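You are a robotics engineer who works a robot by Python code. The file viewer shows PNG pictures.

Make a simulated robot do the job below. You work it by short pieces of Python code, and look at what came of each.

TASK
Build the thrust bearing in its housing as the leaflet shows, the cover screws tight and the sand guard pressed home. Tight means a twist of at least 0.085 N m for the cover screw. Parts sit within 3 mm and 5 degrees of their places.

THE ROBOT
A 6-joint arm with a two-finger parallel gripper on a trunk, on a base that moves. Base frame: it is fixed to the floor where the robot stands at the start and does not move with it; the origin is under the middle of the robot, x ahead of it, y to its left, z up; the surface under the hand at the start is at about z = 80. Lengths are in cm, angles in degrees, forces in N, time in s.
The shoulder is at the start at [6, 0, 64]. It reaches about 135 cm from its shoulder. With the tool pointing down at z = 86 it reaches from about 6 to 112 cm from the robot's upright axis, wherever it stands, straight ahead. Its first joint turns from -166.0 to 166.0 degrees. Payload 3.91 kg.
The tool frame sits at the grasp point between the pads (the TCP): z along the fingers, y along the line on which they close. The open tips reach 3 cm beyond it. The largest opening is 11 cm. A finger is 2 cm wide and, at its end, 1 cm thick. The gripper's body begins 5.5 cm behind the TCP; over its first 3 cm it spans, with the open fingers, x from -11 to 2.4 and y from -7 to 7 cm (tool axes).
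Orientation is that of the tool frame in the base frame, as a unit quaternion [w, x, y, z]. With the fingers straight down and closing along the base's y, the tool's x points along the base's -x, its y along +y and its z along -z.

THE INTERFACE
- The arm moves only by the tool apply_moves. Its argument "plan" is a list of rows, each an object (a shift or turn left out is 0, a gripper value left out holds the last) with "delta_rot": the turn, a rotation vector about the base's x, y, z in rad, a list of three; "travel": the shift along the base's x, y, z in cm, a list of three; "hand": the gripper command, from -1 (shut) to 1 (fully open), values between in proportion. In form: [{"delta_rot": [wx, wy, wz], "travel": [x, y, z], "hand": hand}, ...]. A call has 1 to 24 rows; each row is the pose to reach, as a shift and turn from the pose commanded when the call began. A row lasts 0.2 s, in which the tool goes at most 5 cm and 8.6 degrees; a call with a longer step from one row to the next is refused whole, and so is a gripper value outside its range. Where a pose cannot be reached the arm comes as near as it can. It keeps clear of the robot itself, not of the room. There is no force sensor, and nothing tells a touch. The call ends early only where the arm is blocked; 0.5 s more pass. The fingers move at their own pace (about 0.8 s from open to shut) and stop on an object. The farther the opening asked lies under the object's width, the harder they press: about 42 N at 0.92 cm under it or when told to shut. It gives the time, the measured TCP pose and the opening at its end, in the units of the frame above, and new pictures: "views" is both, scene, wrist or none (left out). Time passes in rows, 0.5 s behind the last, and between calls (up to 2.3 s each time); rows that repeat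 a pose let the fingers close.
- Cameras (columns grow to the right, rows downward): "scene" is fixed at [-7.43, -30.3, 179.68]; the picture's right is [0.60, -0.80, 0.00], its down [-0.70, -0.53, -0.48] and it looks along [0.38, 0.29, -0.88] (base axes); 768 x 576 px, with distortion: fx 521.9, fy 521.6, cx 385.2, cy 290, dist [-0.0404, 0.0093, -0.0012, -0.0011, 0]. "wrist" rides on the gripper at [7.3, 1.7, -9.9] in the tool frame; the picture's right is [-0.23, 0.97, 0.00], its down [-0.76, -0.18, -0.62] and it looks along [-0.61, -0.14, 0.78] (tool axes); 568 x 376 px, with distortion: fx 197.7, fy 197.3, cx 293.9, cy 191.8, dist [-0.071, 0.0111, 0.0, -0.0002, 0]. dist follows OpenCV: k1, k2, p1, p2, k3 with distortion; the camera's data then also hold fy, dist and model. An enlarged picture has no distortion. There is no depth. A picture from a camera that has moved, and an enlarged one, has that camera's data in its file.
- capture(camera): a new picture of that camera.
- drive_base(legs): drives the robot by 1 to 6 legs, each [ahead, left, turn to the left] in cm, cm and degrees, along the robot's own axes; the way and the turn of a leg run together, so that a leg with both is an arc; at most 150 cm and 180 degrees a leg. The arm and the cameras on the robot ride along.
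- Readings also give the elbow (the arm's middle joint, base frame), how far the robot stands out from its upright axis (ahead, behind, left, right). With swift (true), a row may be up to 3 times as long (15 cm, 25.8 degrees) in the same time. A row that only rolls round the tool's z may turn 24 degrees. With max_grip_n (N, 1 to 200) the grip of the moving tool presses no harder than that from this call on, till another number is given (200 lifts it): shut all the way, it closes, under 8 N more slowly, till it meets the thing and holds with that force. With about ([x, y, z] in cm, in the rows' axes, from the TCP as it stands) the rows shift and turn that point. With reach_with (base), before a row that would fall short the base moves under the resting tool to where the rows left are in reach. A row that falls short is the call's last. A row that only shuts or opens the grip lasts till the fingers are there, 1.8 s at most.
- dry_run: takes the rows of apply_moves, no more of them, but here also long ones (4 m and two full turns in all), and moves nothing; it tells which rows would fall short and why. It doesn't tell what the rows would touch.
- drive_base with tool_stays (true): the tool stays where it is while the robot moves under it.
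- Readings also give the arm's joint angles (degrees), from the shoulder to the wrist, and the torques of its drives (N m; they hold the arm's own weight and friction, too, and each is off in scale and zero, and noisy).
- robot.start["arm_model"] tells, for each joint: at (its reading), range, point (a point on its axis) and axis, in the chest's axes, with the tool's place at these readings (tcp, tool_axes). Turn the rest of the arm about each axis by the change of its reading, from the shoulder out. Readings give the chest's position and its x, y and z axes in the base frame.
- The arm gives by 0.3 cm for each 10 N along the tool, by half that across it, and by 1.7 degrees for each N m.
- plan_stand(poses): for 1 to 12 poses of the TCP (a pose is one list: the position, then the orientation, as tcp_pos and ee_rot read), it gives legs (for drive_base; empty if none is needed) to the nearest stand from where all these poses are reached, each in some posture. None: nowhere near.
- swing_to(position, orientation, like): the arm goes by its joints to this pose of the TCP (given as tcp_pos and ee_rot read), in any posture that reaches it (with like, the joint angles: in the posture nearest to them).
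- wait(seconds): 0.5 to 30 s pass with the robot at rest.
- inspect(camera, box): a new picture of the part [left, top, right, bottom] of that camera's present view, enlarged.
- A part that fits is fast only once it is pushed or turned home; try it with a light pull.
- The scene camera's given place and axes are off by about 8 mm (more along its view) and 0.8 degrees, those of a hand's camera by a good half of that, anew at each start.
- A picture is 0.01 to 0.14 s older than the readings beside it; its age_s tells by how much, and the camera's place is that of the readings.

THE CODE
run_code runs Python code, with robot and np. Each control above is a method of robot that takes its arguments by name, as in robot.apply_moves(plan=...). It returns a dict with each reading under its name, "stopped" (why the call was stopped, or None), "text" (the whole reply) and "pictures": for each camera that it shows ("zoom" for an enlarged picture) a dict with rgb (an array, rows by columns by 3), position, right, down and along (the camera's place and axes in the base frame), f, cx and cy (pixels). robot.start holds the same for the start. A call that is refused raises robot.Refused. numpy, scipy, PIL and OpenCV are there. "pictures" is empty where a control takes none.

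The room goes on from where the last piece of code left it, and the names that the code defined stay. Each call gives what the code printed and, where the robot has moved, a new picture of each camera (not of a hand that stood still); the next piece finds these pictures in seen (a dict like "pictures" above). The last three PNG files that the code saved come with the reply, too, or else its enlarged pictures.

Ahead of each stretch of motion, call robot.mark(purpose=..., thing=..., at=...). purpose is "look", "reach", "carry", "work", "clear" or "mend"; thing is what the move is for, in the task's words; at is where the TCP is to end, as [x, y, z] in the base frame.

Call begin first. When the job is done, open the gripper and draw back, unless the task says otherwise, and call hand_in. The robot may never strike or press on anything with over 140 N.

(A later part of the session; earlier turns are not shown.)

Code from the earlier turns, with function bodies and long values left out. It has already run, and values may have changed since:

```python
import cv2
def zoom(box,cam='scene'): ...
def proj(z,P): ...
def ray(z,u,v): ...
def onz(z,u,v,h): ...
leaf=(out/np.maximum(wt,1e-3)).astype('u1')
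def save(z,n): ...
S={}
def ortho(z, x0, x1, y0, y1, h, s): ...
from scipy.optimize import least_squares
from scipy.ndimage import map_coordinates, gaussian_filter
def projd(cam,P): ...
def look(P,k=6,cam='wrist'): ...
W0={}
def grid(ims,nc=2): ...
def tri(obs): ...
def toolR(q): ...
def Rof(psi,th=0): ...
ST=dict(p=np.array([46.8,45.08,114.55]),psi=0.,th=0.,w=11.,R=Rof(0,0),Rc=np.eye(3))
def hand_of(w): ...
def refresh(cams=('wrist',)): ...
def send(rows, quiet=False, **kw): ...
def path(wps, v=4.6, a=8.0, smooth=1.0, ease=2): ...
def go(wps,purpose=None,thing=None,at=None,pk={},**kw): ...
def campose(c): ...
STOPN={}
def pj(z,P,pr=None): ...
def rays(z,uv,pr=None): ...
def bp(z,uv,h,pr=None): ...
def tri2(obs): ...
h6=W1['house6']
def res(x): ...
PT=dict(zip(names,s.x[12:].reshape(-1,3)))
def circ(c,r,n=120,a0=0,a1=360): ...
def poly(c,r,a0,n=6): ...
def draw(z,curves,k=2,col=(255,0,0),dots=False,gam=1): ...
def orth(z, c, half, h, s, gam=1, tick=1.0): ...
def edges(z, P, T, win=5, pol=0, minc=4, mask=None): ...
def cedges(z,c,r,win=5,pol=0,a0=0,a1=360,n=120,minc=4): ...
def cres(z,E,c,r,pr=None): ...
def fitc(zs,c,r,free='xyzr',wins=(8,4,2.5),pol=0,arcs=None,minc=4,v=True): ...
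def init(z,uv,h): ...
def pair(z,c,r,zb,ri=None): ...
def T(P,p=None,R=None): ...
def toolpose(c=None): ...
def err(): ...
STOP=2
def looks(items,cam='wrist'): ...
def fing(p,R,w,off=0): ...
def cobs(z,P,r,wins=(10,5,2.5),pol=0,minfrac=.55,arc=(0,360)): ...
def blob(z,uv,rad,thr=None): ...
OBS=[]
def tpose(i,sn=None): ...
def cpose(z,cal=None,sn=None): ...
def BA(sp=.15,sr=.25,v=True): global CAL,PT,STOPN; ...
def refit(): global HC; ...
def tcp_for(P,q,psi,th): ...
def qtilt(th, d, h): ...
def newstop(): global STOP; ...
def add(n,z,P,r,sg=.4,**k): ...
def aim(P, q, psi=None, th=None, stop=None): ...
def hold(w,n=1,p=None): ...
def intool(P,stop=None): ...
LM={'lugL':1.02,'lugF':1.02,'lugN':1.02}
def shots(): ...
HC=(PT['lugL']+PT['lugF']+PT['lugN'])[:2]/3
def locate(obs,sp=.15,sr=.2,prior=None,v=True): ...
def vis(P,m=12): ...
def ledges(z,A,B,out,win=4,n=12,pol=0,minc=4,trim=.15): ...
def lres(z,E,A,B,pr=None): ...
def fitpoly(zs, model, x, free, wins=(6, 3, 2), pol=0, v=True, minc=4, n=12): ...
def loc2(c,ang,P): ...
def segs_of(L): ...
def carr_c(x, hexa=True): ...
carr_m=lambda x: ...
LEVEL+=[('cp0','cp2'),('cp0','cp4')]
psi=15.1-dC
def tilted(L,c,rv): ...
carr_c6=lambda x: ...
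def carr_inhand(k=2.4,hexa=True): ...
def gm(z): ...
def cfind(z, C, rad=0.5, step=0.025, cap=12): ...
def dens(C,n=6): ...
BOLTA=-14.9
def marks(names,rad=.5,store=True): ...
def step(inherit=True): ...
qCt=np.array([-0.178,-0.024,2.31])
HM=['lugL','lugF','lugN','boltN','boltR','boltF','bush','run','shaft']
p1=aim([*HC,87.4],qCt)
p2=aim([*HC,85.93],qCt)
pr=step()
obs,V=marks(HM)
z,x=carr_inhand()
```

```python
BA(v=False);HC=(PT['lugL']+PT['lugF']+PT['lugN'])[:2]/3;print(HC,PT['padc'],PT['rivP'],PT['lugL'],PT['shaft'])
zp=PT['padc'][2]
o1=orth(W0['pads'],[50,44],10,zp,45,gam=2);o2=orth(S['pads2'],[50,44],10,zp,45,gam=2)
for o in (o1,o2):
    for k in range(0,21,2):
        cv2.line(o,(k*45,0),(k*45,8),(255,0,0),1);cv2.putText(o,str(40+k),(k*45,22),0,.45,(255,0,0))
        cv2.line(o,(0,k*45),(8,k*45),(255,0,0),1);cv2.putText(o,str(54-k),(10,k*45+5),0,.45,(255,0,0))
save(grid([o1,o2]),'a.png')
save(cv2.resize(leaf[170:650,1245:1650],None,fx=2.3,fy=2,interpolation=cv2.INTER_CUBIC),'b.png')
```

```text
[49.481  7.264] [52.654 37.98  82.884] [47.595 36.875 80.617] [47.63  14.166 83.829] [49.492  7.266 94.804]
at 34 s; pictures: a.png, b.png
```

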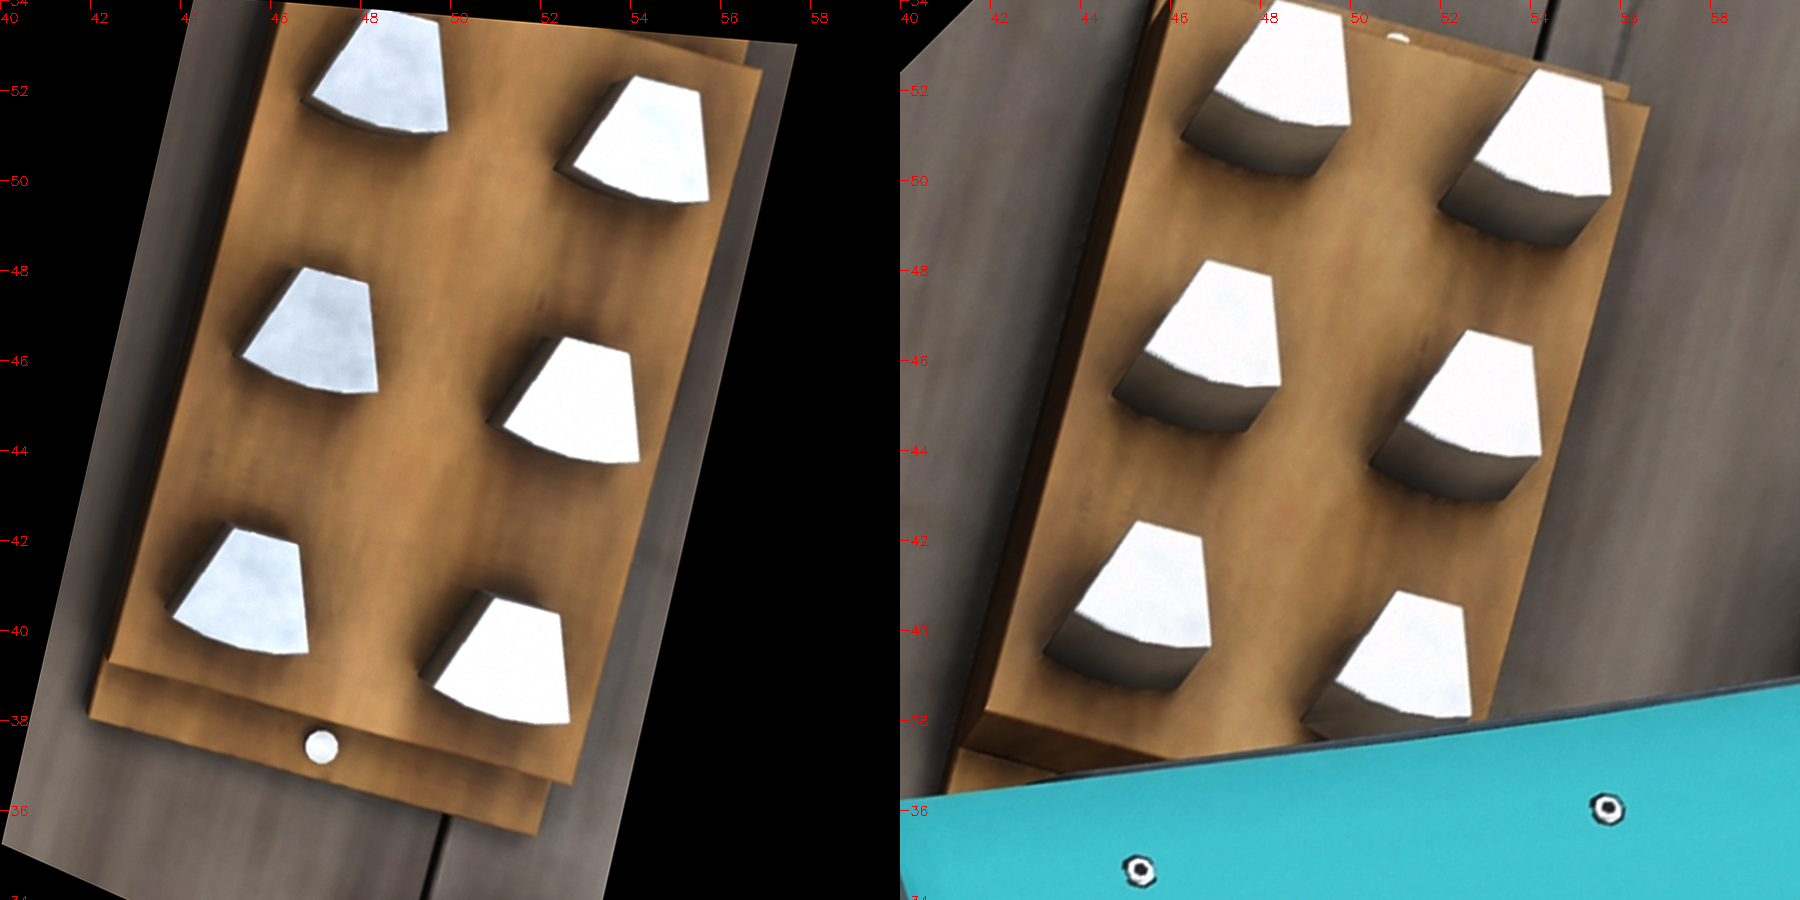

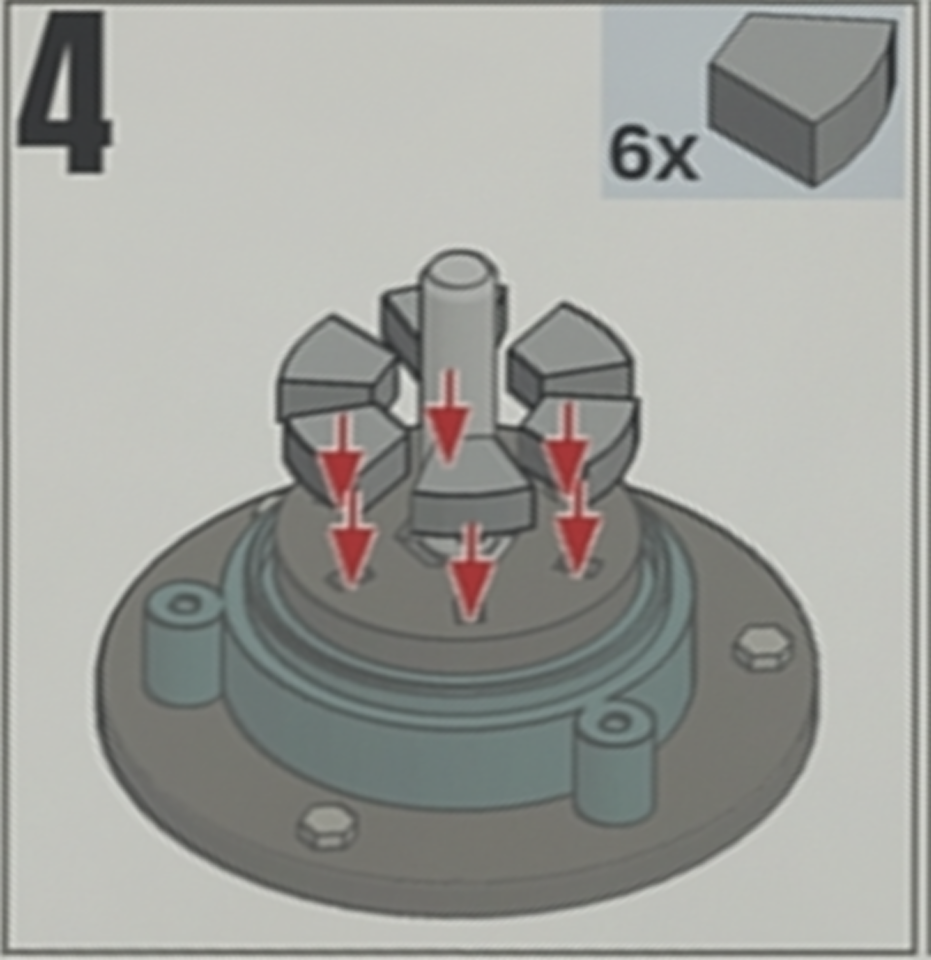

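```python
def pad_c(x):
    # peg centre x,y,top z, outward angle, r_in, r_out, half angle
    a=np.radians(np.linspace(-x[6],x[6],4));b=a[[-1,0]]
    P=np.r_[np.c_[x[5]*np.cos(a),x[5]*np.sin(a)],np.c_[x[4]*np.cos(b),x[4]*np.sin(b)]];P=np.r_[P,P[:1]]-[3.44,0]
    return [loc2(x[:3],x[3],P)]
PADS=[]
for c in [(51.4,39.2),(45.6,40.8),(52.95,45.0),(47.1,46.6),(54.5,50.8),(48.7,52.3)]:
    x=np.r_[c,zp,-105,2.2,4.6,20];d,sc=cfind(W0['pads'],[dens(pad_c(x)[0])],.4,cap=30);x[:3]+=d
    PADS.append(fitpoly([W0['pads']],lambda x:segs_of(pad_c(x)),x,[0,1,3,4,5,6],wins=(4,2.5,2),pol=-1))
robot.mark(purpose='clear',thing='carrier disc',at=[50,6,99])
send(hold(11,1),quiet=True)
def padgrip(x,off=0): return loc2(x[:3],x[3],[4.8-3.44,0])+[0,0,-1.1+3]
k=0;x=PADS[k];pg=padgrip(x);ph=pg+[0,0,3.5];print(ph)
p0=ST['p'].copy()
go([(p0+[.3,-.6,3],-60,32,11,.6),(p0+[.5,-.8,11.5],-62,27,9.5),([50.5,16,99],-85,8,6),(ph+[0,-3,4],-104,0,4.6),(ph,-105,0,4.6,.7)],'reach','first pad',at=pg);pr=step(False)
G=look([*HC,86],6,'scene')
xk=fitpoly([G],carr_m,[*HC,86,15.1,2.9,3.985,.342,1.653],[2,3]);save(draw(G,carr_c(xk)),'b.png')
z=looks([('p',x[:3],3)])['p'];save(draw(z,pad_c(x)+fing(*tpose(STOP),4.6)),'a.png')
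```

```text
[  51.362   39.161   82.884 -104.916    2.15     4.605   20.215] n 72 med 0.11
[  45.562   40.717   82.884 -104.939    2.149    4.598   20.136] n 72 med 0.14
[  52.916   44.971   82.884 -104.821    2.16     4.614   20.169] n 72 med 0.14
[  47.108   46.5     82.884 -104.976    2.139    4.585   20.234] n 72 med 0.14
[  54.464   50.762   82.884 -105.009    2.154    4.608   20.231] n 72 med 0.15
[    48.767     52.506     82.884   -104.54  -26602.775      4.814     21.426] n 36 med 0.21
[51.012 37.847 88.284]
cmd [51.012 37.847 88.284] -105.0 0.0 | tcp [50.88, 37.9, 88.25] [0.003, 0.792, 0.611, -0.001] w 4.59 j [-40.3, 0.9, 0.0, 109.2, -0.3, 69.9, 145.1] tq [-1.25, -25.65, 0.14, -19.29, -0.16, 0.05, -0.04] t 38.4
stop 14 read-cmd [0.069 0.008 0.011] [-0.265 -0.094  0.231]
[49.481  7.264 85.87  15.19   2.9    3.985  0.342  1.653] n 316 med 0.2
at 38 s; pictures: scene, wrist, b.png, a.png
```

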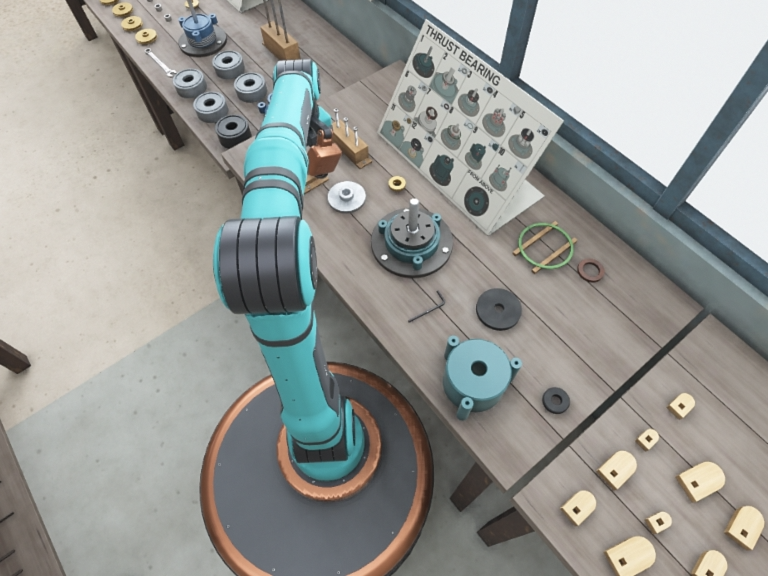

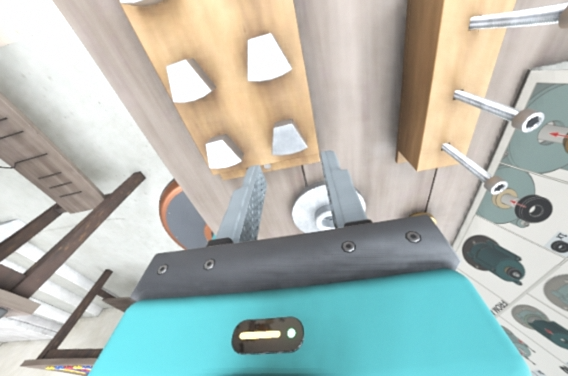

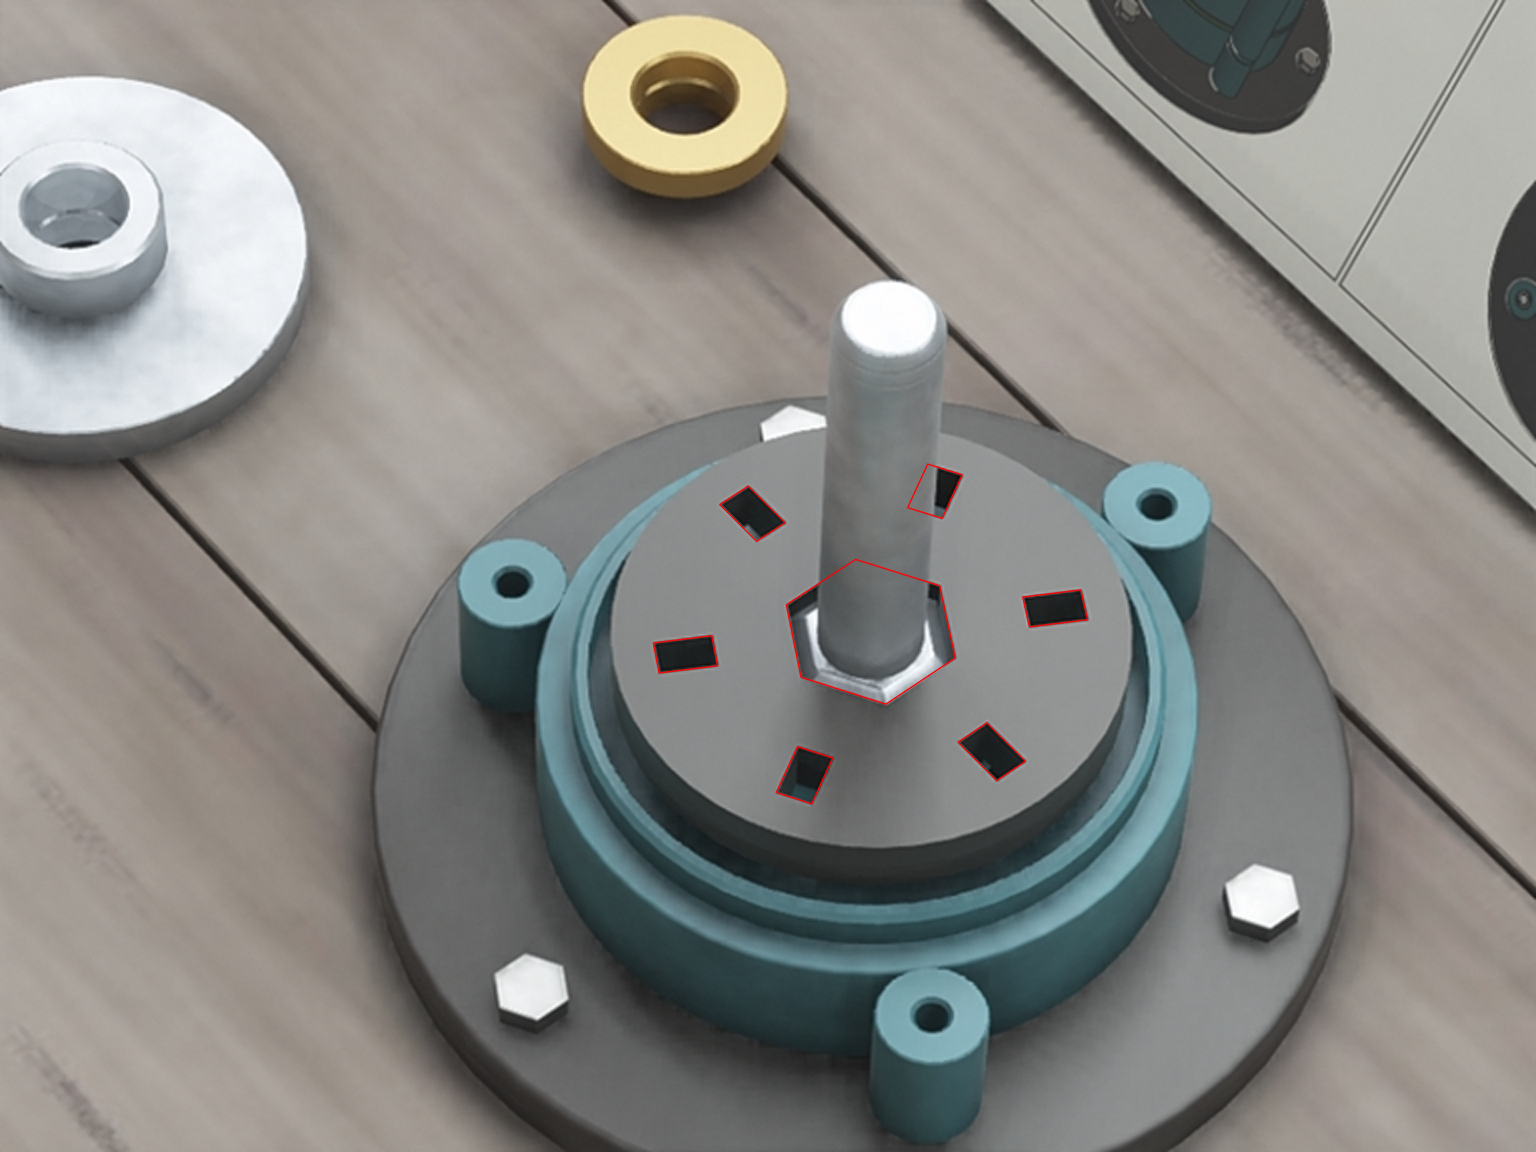

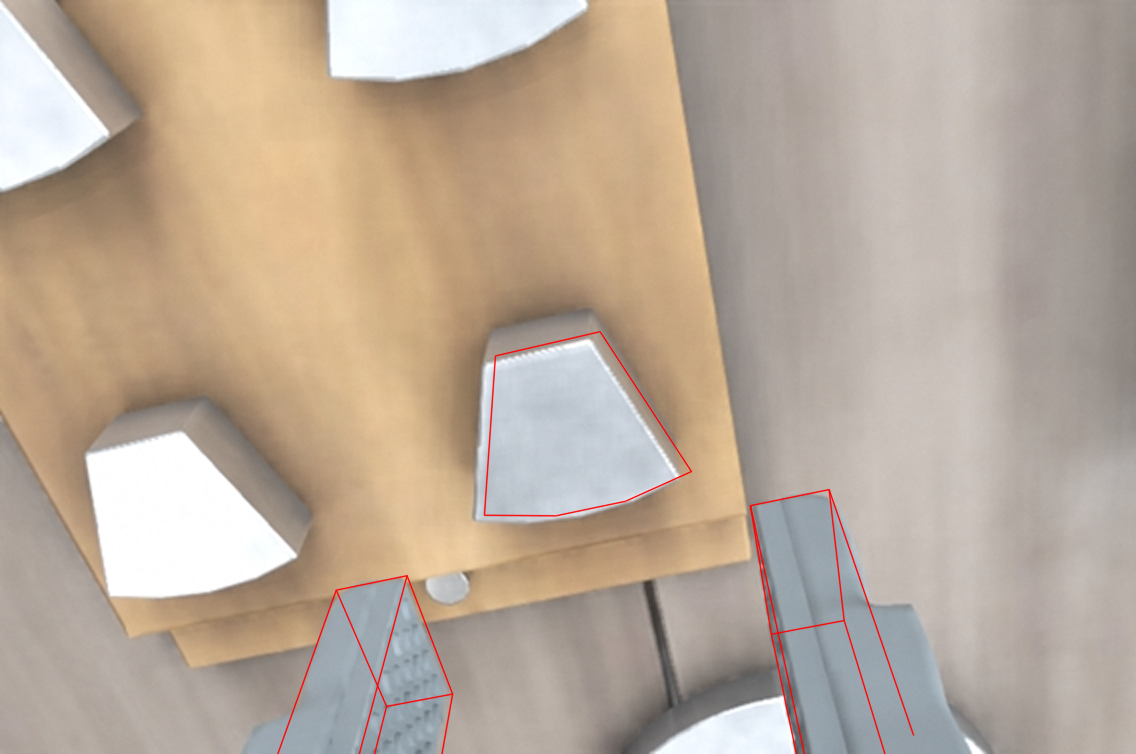

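```python
def pad_c(x,n=5):
    a=np.radians(np.linspace(-x[6],x[6],n));b=a[[-1,0]]
    P=np.r_[np.c_[x[5]*np.cos(a),x[5]*np.sin(a)],np.c_[x[4]*np.cos(b),x[4]*np.sin(b)]];P=np.r_[P,P[:1]]-[3.44,0]
    return [loc2(x[:3],x[3],P)]
pad_m=lambda x:segs_of(pad_c(x))
def fitpad(z,x,free=[0,1,3],rad=.35,wins=(4,2.5,2),v=True,pol=0):
    x=np.array(x,float)
    if rad: d,sc=cfind(z,[dens(pad_c(x)[0])],rad,cap=30);x[:3]+=d
    return fitpoly([z],pad_m,x,free,wins=wins,pol=pol,v=v,n=8)
PADS[5]=PADS[4]+PADS[3]-PADS[2];PADS[5][3:]=PADS[4][3:]
VP=looks([(k,PADS[k][:3],6) for k in range(4)]+[(n,PT[n],6) for n in ['sc1','sc2','rivP']])
for k in range(6):
    x0=PADS[k].copy();x0[4:]=[2.16,4.59,20.1]
    for z in [W0['pads'],S['pads2']]+([VP[k]] if k<4 else []):
        if (k==5 and z is W0['pads']) or (k==0 and z is S['pads2']): z=W0a=None
        if z is None: continue
        x=fitpad(z,x0,[0,1,3,4,5,6] if z['cam']=='wrist' else [0,1,3],pol=-1)
        OBS.append((f'pad{k}',z,pj(z,x[:3]),.5));PT.setdefault(f'pad{k}',x[:3].copy())
x=fitpad(S['pads'],PADS[0],pol=-1);OBS.append(('pad0',S['pads'],pj(S['pads'],x[:3]),.5))
LEVEL+=[('pad0',f'pad{k}') for k in range(1,6)]
save(grid([draw(VP[k],pad_c(PADS[k]),1) for k in range(4)]+[draw(VP[n],[PT[n]],1) for n in ['sc1','sc2']],3),'a.png')
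BA()
for k in range(6): print(PT[f'pad{k}'])
print(PT['shaft'],PT['lugL'])
```

```text
[  51.375   39.207   82.884 -104.871    2.197    4.636   19.912] n 56 med 0.11
[  51.196   39.154   82.884 -105.155    2.169    4.615   20.235] n 55 med 0.2
[  45.562   40.718   82.884 -104.831    2.151    4.587   20.116] n 56 med 0.12
[  45.623   40.873   82.884 -105.145    2.16     4.59    20.1  ] n 56 med 0.1
[  45.36    40.78    82.884 -105.023    2.209    4.657   20.121] n 56 med 0.19
[  52.911   44.952   82.884 -104.753    2.142    4.582   20.3  ] n 56 med 0.12
[  52.962   45.114   82.884 -104.919    2.16     4.59    20.1  ] n 56 med 0.15
[  52.795   45.02    82.884 -105.203    2.197    4.672   20.009] n 31 med 0.11
[  47.111   46.511   82.884 -104.859    2.151    4.585   20.175] n 56 med 0.13
[  47.176   46.667   82.884 -105.124    2.16     4.59    20.1  ] n 56 med 0.17
[  46.94    46.622   82.884 -104.876    2.199    4.642   20.172] n 44 med 0.16
[  54.46    50.746   82.884 -105.056    2.137    4.579   20.3  ] n 56 med 0.13
[  54.514   50.907   82.884 -105.091    2.16     4.59    20.1  ] n 56 med 0.17
[  48.725   52.464   82.884 -105.251    2.16     4.59    20.1  ] n 56 med 0.15
[  51.403   39.329   82.884 -105.086    2.15     4.605   20.215] n 56 med 0.12
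{'scene': array([-0.689,  0.238,  0.312,  0.54 , -0.589,  0.301]), 'wrist': array([ 0.665,  0.251, -0.269,  0.362,  0.018, -0.205])} 38.119070091125025
  fing wrist 0 -1 1 [ 0.064 -2.186]
  fing wrist 0 -1 -1 [1.738 2.798]
  fing wrist 0 1 1 [-1.658 -0.235]
  fing wrist 0 1 -1 [-2.027 -4.031]
  fing wrist 2 -1 1 [-0.564 -1.604]
  fing wrist 2 -1 -1 [0.813 1.142]
  fing wrist 2 1 1 [-3.182  0.914]
  fing wrist 2 1 -1 [-0.643 -0.001]
  fing scene 2 1 -1 [ 0.23  -0.711]
  fing scene 2 -1 1 [ 0.101 -5.855]
  fing scene 1 1 1 [-0.138 -0.404]
  fing scene 3 1 1 [ 0.81  -1.367]
  fing scene 3 1 -1 [ 1.625 -1.502]
0 true-cmd [ 0.068 -0.008  0.007  0.192  0.061  0.117] read-cmd [ 0.  0. -0.] [0. 0. 0.]
1 true-cmd [ 0.065  0.247  0.051 -0.075 -0.027  0.067] read-cmd [-0.006  0.195  0.045] [-0.011  0.073 -0.069]
2 true-cmd [-0.102 -0.018  0.003  0.386 -0.061 -0.11 ] read-cmd [-0.358 -0.151  0.085] [ 0.253 -0.023 -0.144]
3 true-cmd [ 0.023 -0.022 -0.085 -0.048  0.094 -0.083] read-cmd [-0.186 -0.036  0.03 ] [ 0.013  0.067 -0.126]
6 true-cmd [-0.164  0.059  0.003  0.085  0.099 -0.018] read-cmd [-0.414  0.189  0.112] [ 0.014  0.179 -0.079]
7 true-cmd [-0.127 -0.065 -0.081  0.001  0.071 -0.047] read-cmd [-0.379  0.002 -0.048] [ 0.076  0.189 -0.126]
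8 true-cmd [-0.071 -0.044  0.118  0.006  0.216 -0.022] read-cmd [-0.179 -0.057  0.25 ] [ 0.075  0.279 -0.112]
9 true-cmd [ 0.154  0.176 -0.025  0.002  0.06  -0.039] read-cmd [-0.151  0.036  0.115] [ 0.393 -0.189 -0.223]
11 true-cmd [ 0.059  0.008  0.025 -0.089 -0.085 -0.081] read-cmd [-0.118  0.086 -0.045] [-0.22  -0.05  -0.112]
12 true-cmd [ 0.004 -0.098 -0.002 -0.297 -0.059  0.023] read-cmd [-0.21  -0.186  0.048] [-0.286  0.014 -0.131]
13 true-cmd [ 0.03  -0.108  0.083  0.043 -0.107  0.028] read-cmd [-0.232 -0.169  0.133] [ 0.201  0.012 -0.124]
14 true-cmd [ 0.052 -0.044 -0.076  0.003  0.18   0.272] read-cmd [0.069 0.008 0.011] [-0.265 -0.094  0.231]
[51.287 39.21  83.06 ]
[45.518 40.766 83.056]
[52.83  44.985 83.061]
[47.053 46.532 83.061]
[54.374 50.757 83.061]
[48.601 52.32  83.06 ]
[49.486  7.274 94.811] [47.622 14.173 83.833]
at 38 s; pictures: a.png
```

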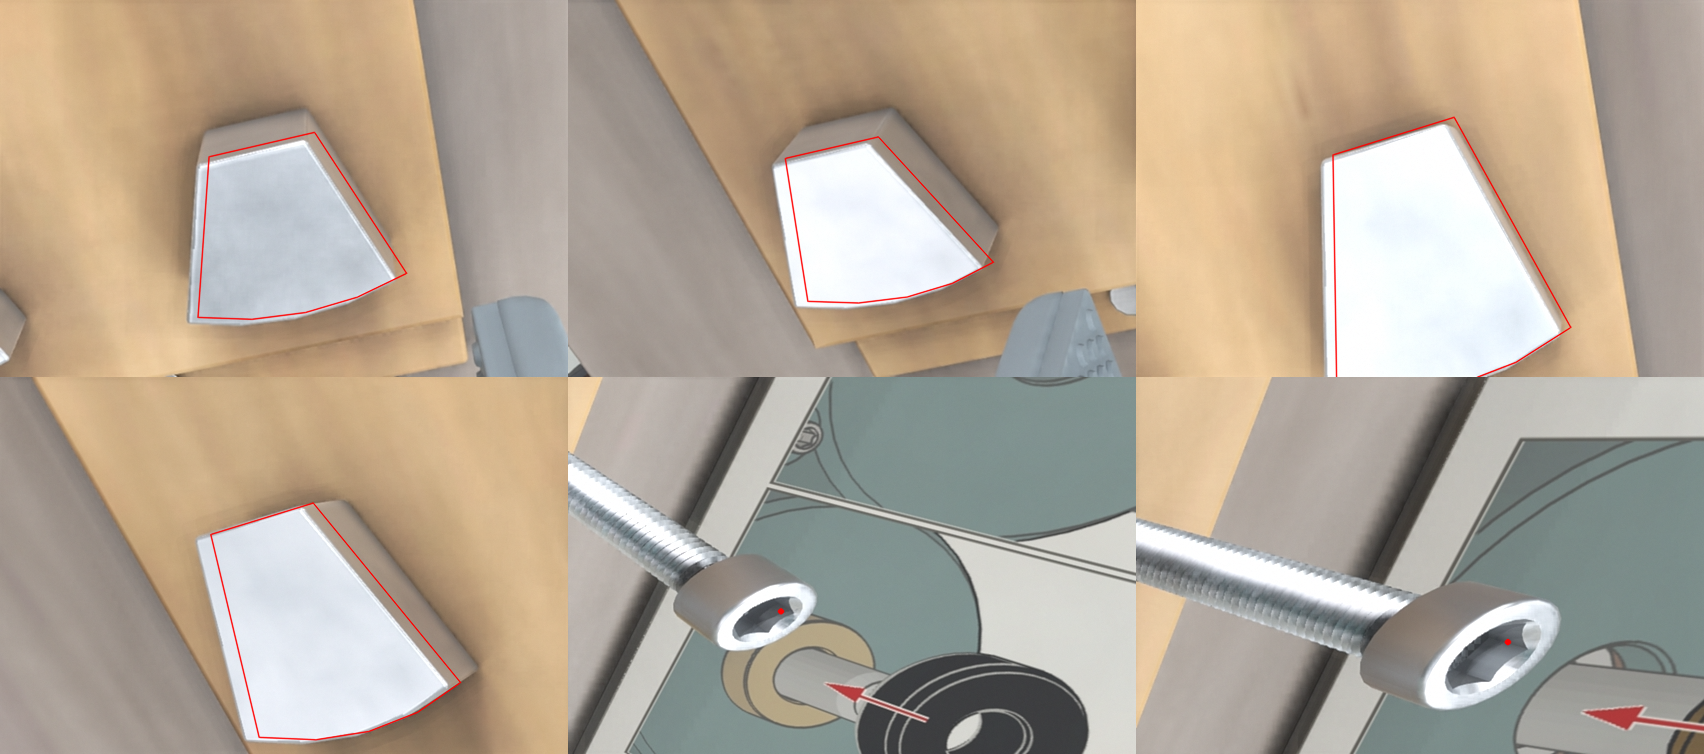

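```python
for k in range(6): PADS[k]=np.r_[PT[f'pad{k}'],-105,2.16,4.58,20.1]
for k in range(2): xs=fitpad(VP[k],PADS[k],[0,1,3,4,5,6],rad=0,pol=-1)
# bottom edge height from the scene view
for k in (1,3):
    fitpoly([S['pads2']],lambda x:pad_m(x)[:4],np.r_[PADS[k][:2],81.5,PADS[k][3:]],[2],wins=(6,3,2),pol=1)
save(grid([draw(VP[1],pad_c(PADS[1])+pad_c(PADS[1]-[0,0,1.5,0,0,0,0]),1),draw(VP['sc1'],[circ(PT['sc1'],.5,40),circ(PT['sc1']-[0,0,.6],.5,40)],1)]),'a.png')
```

```text
[  51.272   39.152   83.06  -104.801    2.133    4.54    20.229] n 55 med 0.19
[  45.509   40.723   83.056 -104.628    2.18     4.593   20.132] n 56 med 0.19
[  45.518   40.766   81.657 -105.       2.16     4.58    20.1  ] n 31 med 0.25
[  47.053   46.532   81.688 -105.       2.16     4.58    20.1  ] n 30 med 0.31
at 38 s; pictures: a.png
```

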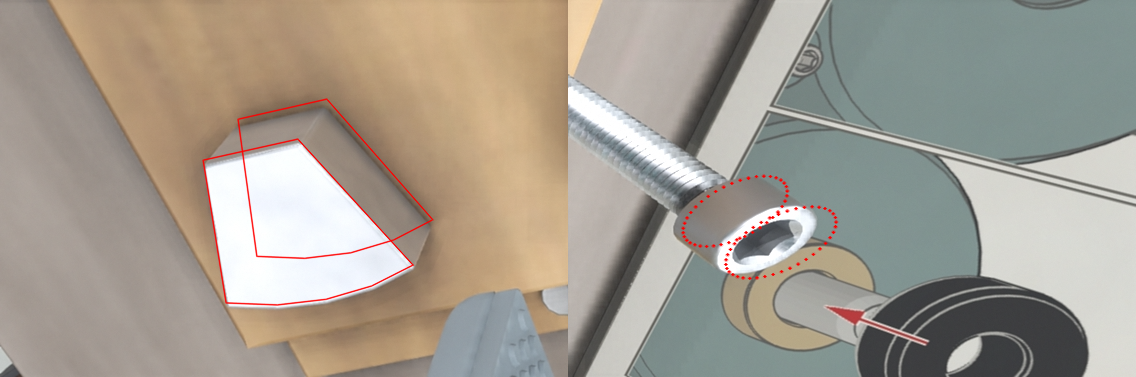

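```python
PADSH=[2.16,4.57,20.15]
qP0=np.array([4.8-3.44,0,3-1.05])
def grab_pad(k,dpsi=0,name='pad'):
    global qP,dP
    x=PADS[k];psi=x[3]+dpsi
    # keep the middle of the two corners at tool x=0.5
    mid=loc2(x[:3],x[3],[4.29-3.44,0])
    pg=aim(mid,[.5,0,3-1.05],psi,0)
    robot.mark(purpose='reach',thing=name,at=[round(float(a),1) for a in pg])
    rows=path([(pg+[0,0,1.8],psi,0,4.3,.4),(pg,psi,0,4.2,.3)],smooth=.5,ease=1.5)
    send(rows+[(pg,psi,0,4.2)]+[(pg,psi,0,0)],max_grip_n=16);step()
    z=looks([('p',x[:3],5)])['p'];y=fitpad(z,np.r_[x[:4],PADSH],[0,1,3],rad=.25,pol=-1)
    qP=intool(y[:3]);dP=y[3]-psi;print('in hand',qP,dP)
    return draw(z,pad_c(y)+fing(*tpose(STOP),ST['r']['width']))
save(grab_pad(0,name='first pad'),'a.png')
```

```text
cmd [50.894 37.95  85.087] -105.0 0 | tcp [50.68, 37.86, 85.18] [0.004, 0.792, 0.611, -0.001] w 3.14 j [-40.4, 1.7, 0.0, 111.8, -0.4, 66.5, 145.3] tq [-1.77, -25.8, 0.39, -18.81, 0.13, 0.5, -0.06] t 40.5
stop 15 read-cmd [-0.033  0.088  0.026] [-0.221 -0.205  0.159]
[  51.368   39.362   83.06  -106.177    2.16     4.57    20.15 ] n 54 med 0.26
in hand [1.517 0.044 1.949] -1.1772236630837796
at 41 s; pictures: scene, wrist, a.png
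```

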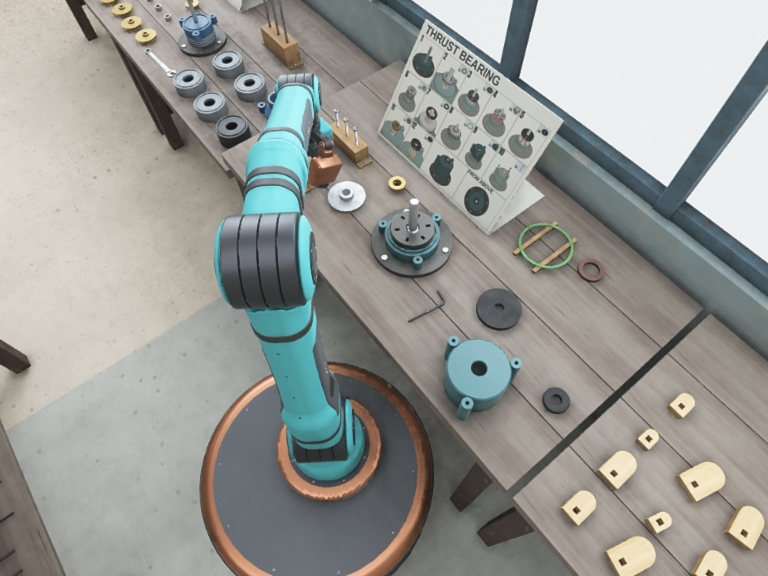

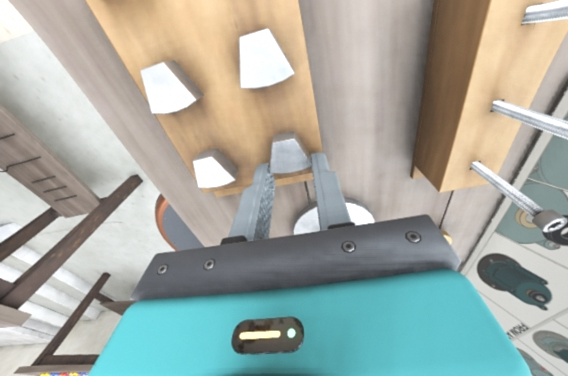

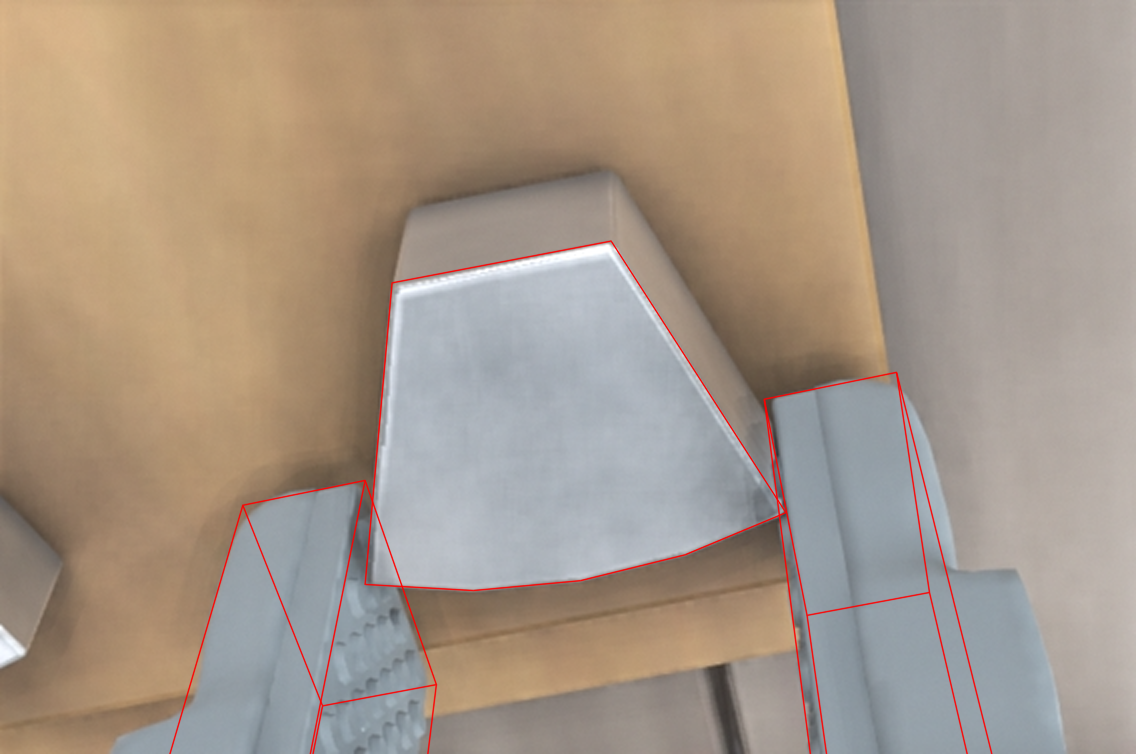

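```python
def padmarks(ks,store=True):
    obs=[]
    for k in ks:
        if not vis(PADS[k][:3],22): continue
        z=looks([(k,PADS[k][:3],5)])[k];x=fitpad(z,np.r_[PADS[k][:4],PADSH],[0,1,3],rad=.3,pol=-1,v=False)
        obs.append((PT[f'pad{k}'],z,pj(z,x[:3]),.8))
        if store: OBS.append((f'pad{k}',z,obs[-1][2],.8))
    return obs
locate(padmarks([1,2,3]),prior=STOPN[14],sp=.1,sr=.15)
z=looks([('p',PADS[0][:3],5)])['p'];y=fitpad(z,np.r_[PADS[0][:4],PADSH],[0,1,3],rad=.25,pol=-1);qP=intool(y[:3]);dP=y[3]-ST['psi']-STOPN[STOP][5];print(qP,dP)
y0=y.copy()
go([(ST['p']+[0,0,4.5],-105,0,0,.4)],'carry','first pad',at=[53,4,89]);step()
locate(padmarks([1,2,3]),prior=STOPN[STOP].copy(),sp=.1,sr=.15)
p,R=tpose(STOP);z=looks([('p',(p+R@qP+PADS[0][:3])/2,4)])['p']
y=fitpad(z,np.r_[p+R@qP,ST['psi']+dP,PADSH],[0,1,3],rad=.15,pol=-1);print(intool(y[:3]),y[3]-ST['psi'])
def rect(c,ang,a,b): return loc2(c,ang,[[-a,-b],[a,-b],[a,b],[-a,b],[-a,-b]])
save(draw(z,pad_c(y)+[rect([*PADS[0][:2],81.7],-105,.54,.34)]),'a.png')
```

```text
located [-0.009 -0.082  0.078  0.033  0.206  0.269] res px [0.  0.1 0.2]
[  51.277   39.237   83.06  -106.079    2.16     4.57    20.15 ] n 51 med 0.25
[1.425 0.039 2.104] -1.3485926470252385
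cmd [50.894 37.95  89.587] -105.0 0.0 | tcp [50.73, 37.67, 89.58] [0.003, 0.792, 0.611, -0.003] w 3.11 j [-40.4, 0.4, 0.0, 108.4, -0.4, 71.3, 145.2] tq [-1.2, -25.35, -0.24, -20.37, -0.15, 0.12, -0.01] t 42.0
stop 16 read-cmd [-0.001 -0.008  0.013] [-0.302 -0.085  0.184]
located [-0.027 -0.127  0.    -0.068  0.206  0.23 ] res px [0.6 0.4 1.2]
[  51.309   39.225   87.48  -108.336    2.16     4.57    20.15 ] n 44 med 0.14
[1.473 0.076 2.104] -3.3363923043131365
at 42 s; pictures: scene, wrist, a.png
```

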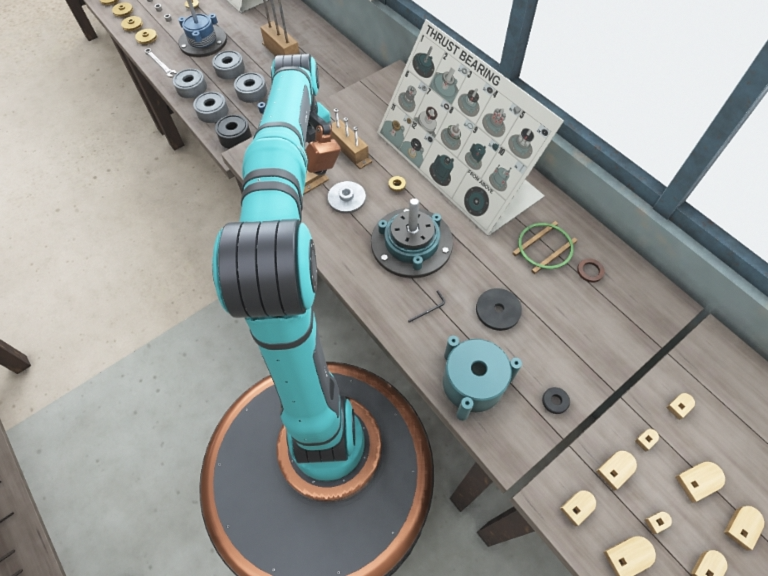

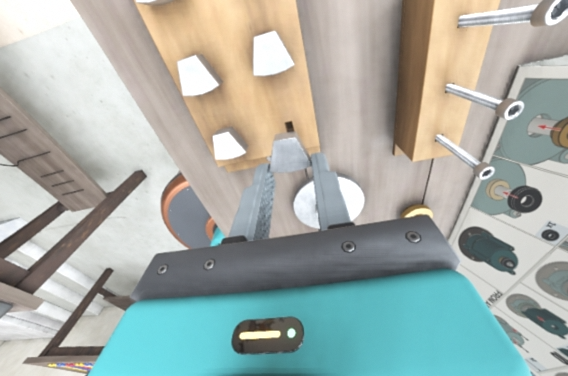

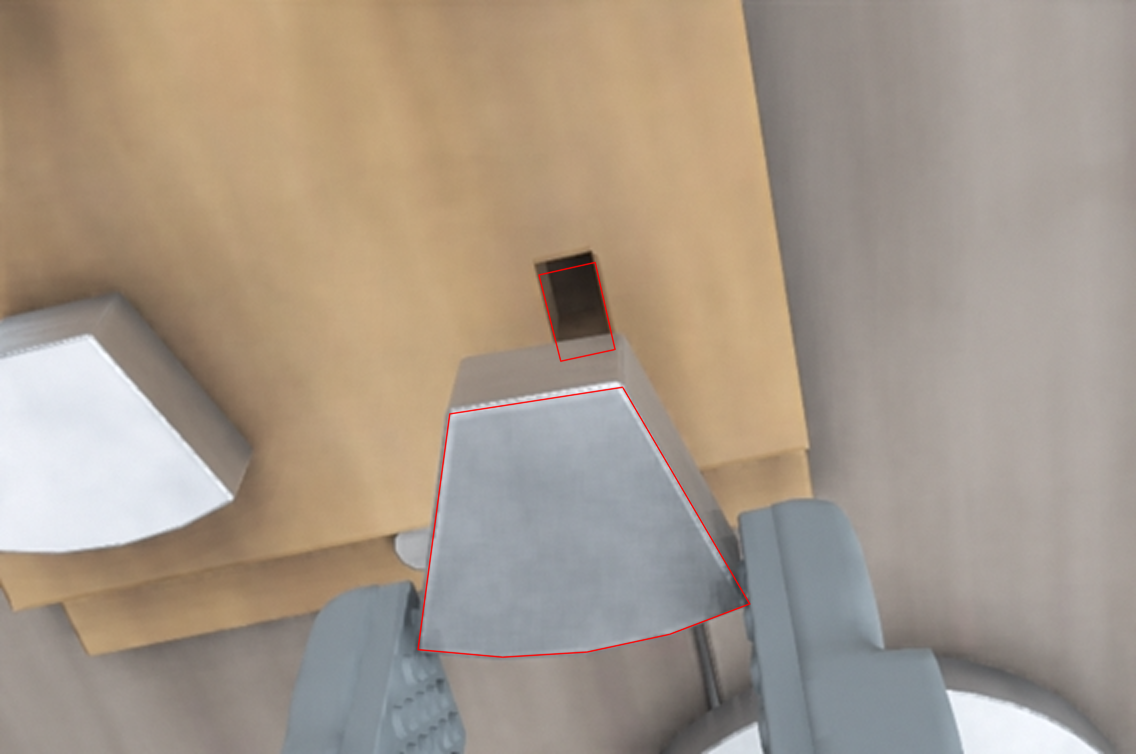

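```python
Zhole=looks([('h',[*PADS[0][:2],81.7],6)])['h']
def pad6(x): return tilted(pad_c(x),x[:3],x[7:9])
def pad_inhand(q,d,free=[0,1,3],k=6,v=True,rad=.15):
    p,R=tpose(STOP);z=looks([('p',p+R@q,k)])['p'];yaw=ST['psi']+STOPN[STOP][5]
    x=np.r_[p+R@q,yaw+d,PADSH,0,0]
    if rad: dd,sc=cfind(z,[dens(pad_c(x)[0])],rad,cap=30);x[:3]+=dd
    x=fitpoly([z],lambda x:segs_of(pad6(x)),x,free,wins=(7,4,2.5),pol=0,n=10,v=v,minc=3)
    return z,x,intool(x[:3]),x[3]-yaw
z,x,q,d=pad_inhand(qP,-3.3);print(q,d)
z,x6,q,d=pad_inhand(qP,-3.3,[0,1,2,3,7,8]);print(q,d)
save(draw(z,pad6(x)+pad6(x-[0,0,1.35,0,0,0,0,0,0]),gam=1.5),'a.png');save(draw(z,[],gam=1.5),'b.png')
```

```text
[  51.312   39.222   87.48  -108.353    2.16     4.57    20.15     0.       0.   ] n 66 med 0.3
[1.47  0.08  2.104] -3.5835472342012196
[  51.285   39.199   87.363 -108.075    2.16     4.57    20.15    -3.559    1.044] n 70 med 0.22
[1.442 0.061 2.22 ] -3.305251705926665
at 42 s; pictures: a.png, b.png
```

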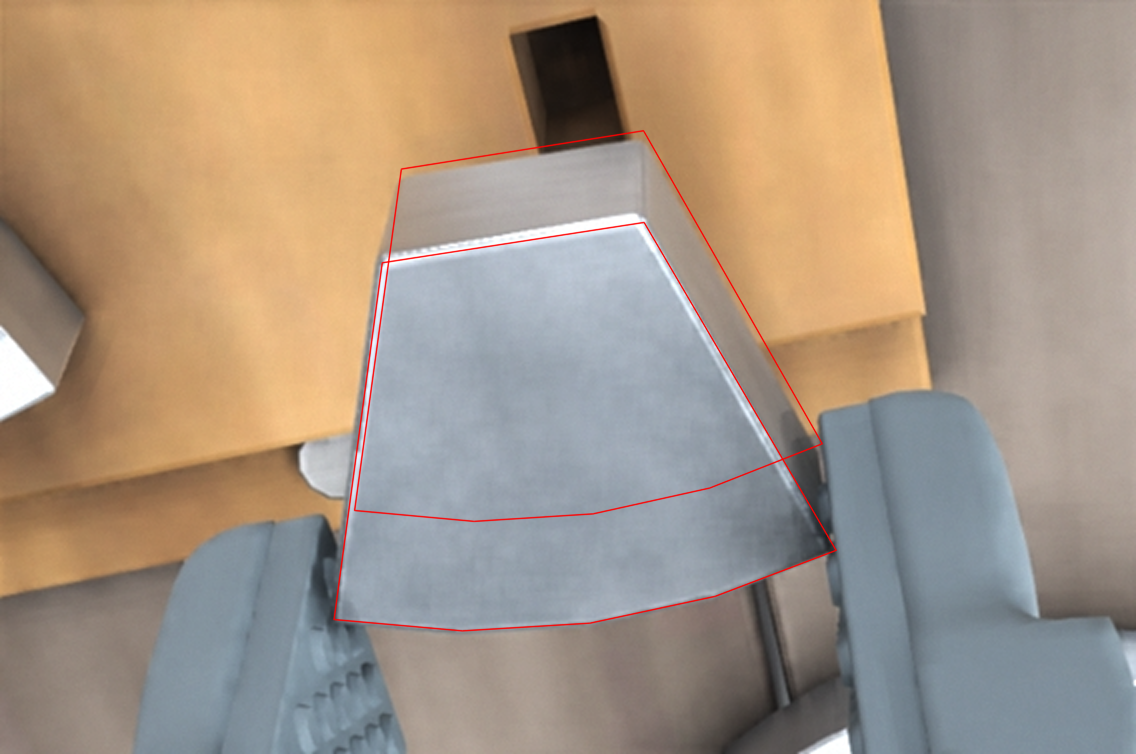

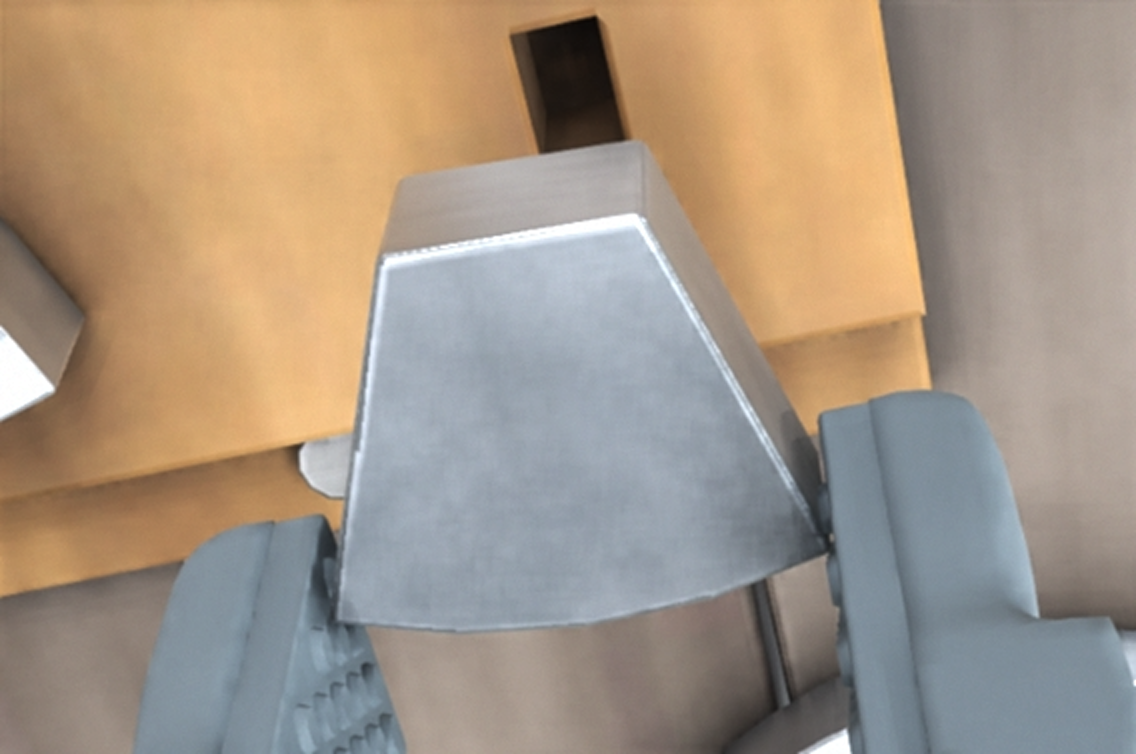

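```python
zA=z
r=robot.wait(seconds=1.5);print(r['width'],r['time_s']);refresh()
z,x,q,d=pad_inhand(qP,-3.3);print(q,d)
z,x6,q,d=pad_inhand(qP,-3.3,[0,1,2,3,7,8]);print(q,d)
save(grid([zA,z]),'a.png')
```

```text
3.11 43.5
[  51.312   39.221   87.48  -108.351    2.16     4.57    20.15     0.       0.   ] n 69 med 0.27
[1.47  0.08  2.104] -3.5811470271162733
[  51.286   39.2     87.367 -108.07     2.16     4.57    20.15    -3.579    0.953] n 70 med 0.25
[1.443 0.061 2.217] -3.300232331863498
at 44 s; pictures: scene, wrist, a.png
```

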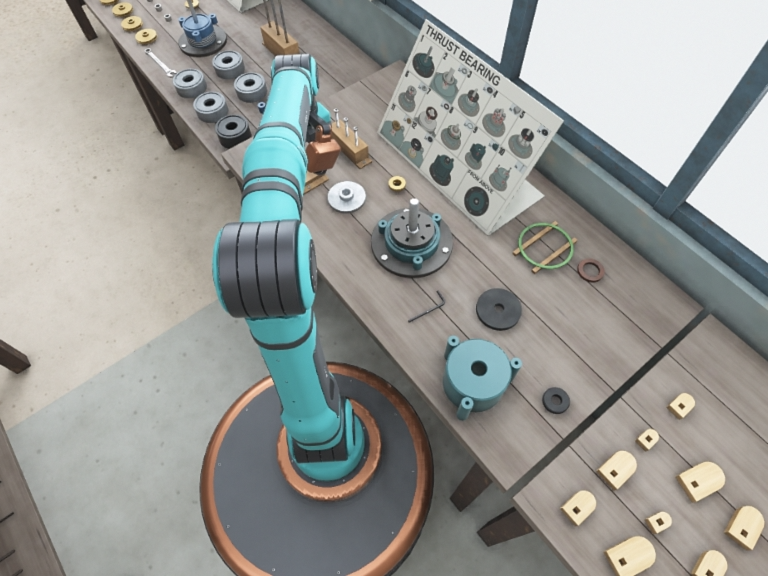

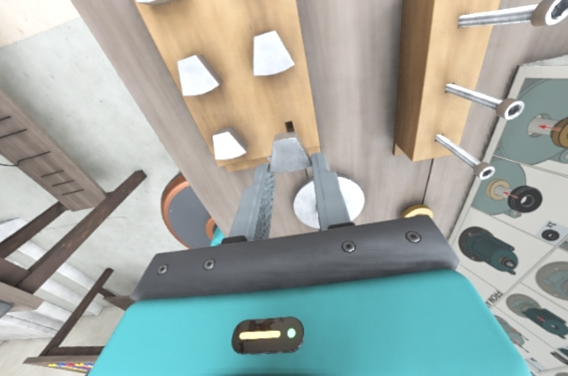

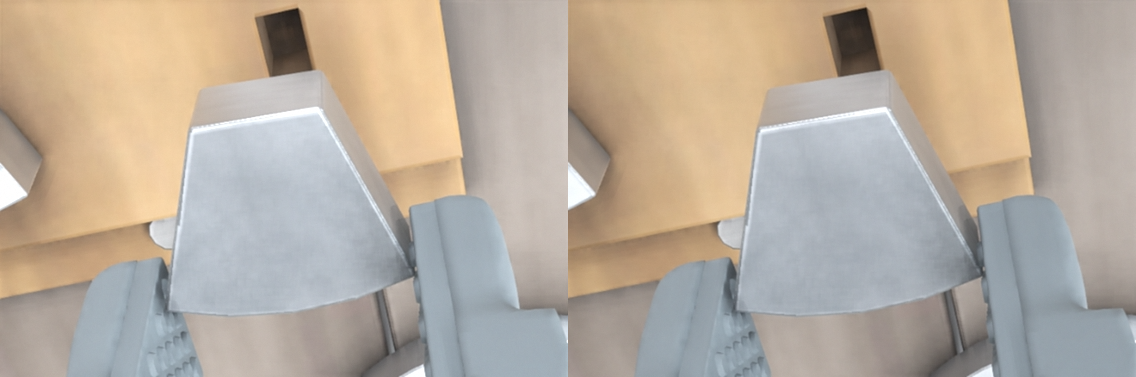

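```python
def pad3(x):
    # x: xyz, yaw, r_in, r_out, half angle, tilt x, tilt y, thickness ; top outline + lower inner and lower +y edges
    C=pad_c(x)[0];B=C-[0,0,x[9]]
    return tilted([C,B[5:8]],x[:3],x[7:9])
def fitpad3(zs,x,free,wins=(6,3,2),v=True,use=None):
    x=np.array(x,float)
    for w in wins:
        segs=segs_of(pad3(x));E=[]
        for z in zs:
            for k,(A,B) in enumerate(segs):
                d=(B-A)/np.linalg.norm(B-A);o=np.array([d[1],-d[0],0]);e=ledges(z,A,B,o,w,10,-1 if k in(5,6) else 0,2.5,.12)
                if len(e): E.append((z,k,e,cpose(z)))
        def f(y):
            xx=x.copy();xx[free]=y;sg=segs_of(pad3(xx))
            return np.concatenate([lres(z,e,*sg[k],pr) for z,k,e,pr in E])
        s=least_squares(f,x[free],loss='cauchy',f_scale=max(.5,w/5));x[free]=s.x
    if v: print(x,'n',len(s.fun),'med',round(float(np.median(abs(s.fun))),2))
    return x
xa=fitpad3([VP[0]],np.r_[PADS[0][:4],PADSH,0,0,1.25],[0,1,3,4,5,6,9])
xb=fitpad3([VP[1]],np.r_[PADS[1][:4],PADSH,0,0,1.25],[0,1,3,4,5,6,9])
xh=fitpad3([z],np.r_[x[:4],(xa[4:7]+xb[4:7])/2,0,0,(xa[9]+xb[9])/2],[0,1,2,3,7,8]);print(intool(xh[:3]))
xh2=fitpad3([z],np.r_[x[:4],(xa[4:7]+xb[4:7])/2,0,0,(xa[9]+xb[9])/2],[0,1,3,7,8]);print(intool(xh2[:3]))
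save(grid([draw(VP[0],pad3(xa)),draw(z,pad3(xh))],1),'a.png')
```

```text
[  51.246   39.078   83.06  -104.804    2.056    4.464   20.778    0.       0.       1.303] n 88 med 0.21
[  45.513   40.738   83.056 -104.684    2.194    4.607   20.054    0.       0.       1.315] n 79 med 0.18
[  51.269   39.171   87.371 -108.929    2.125    4.536   20.416   -2.659    2.607    1.309] n 78 med 0.27
[1.411 0.052 2.213]
[  51.292   39.22    87.48  -108.936    2.125    4.536   20.416   -1.94     1.418    1.309] n 77 med 0.41
[1.463 0.061 2.104]
at 44 s; pictures: a.png
```

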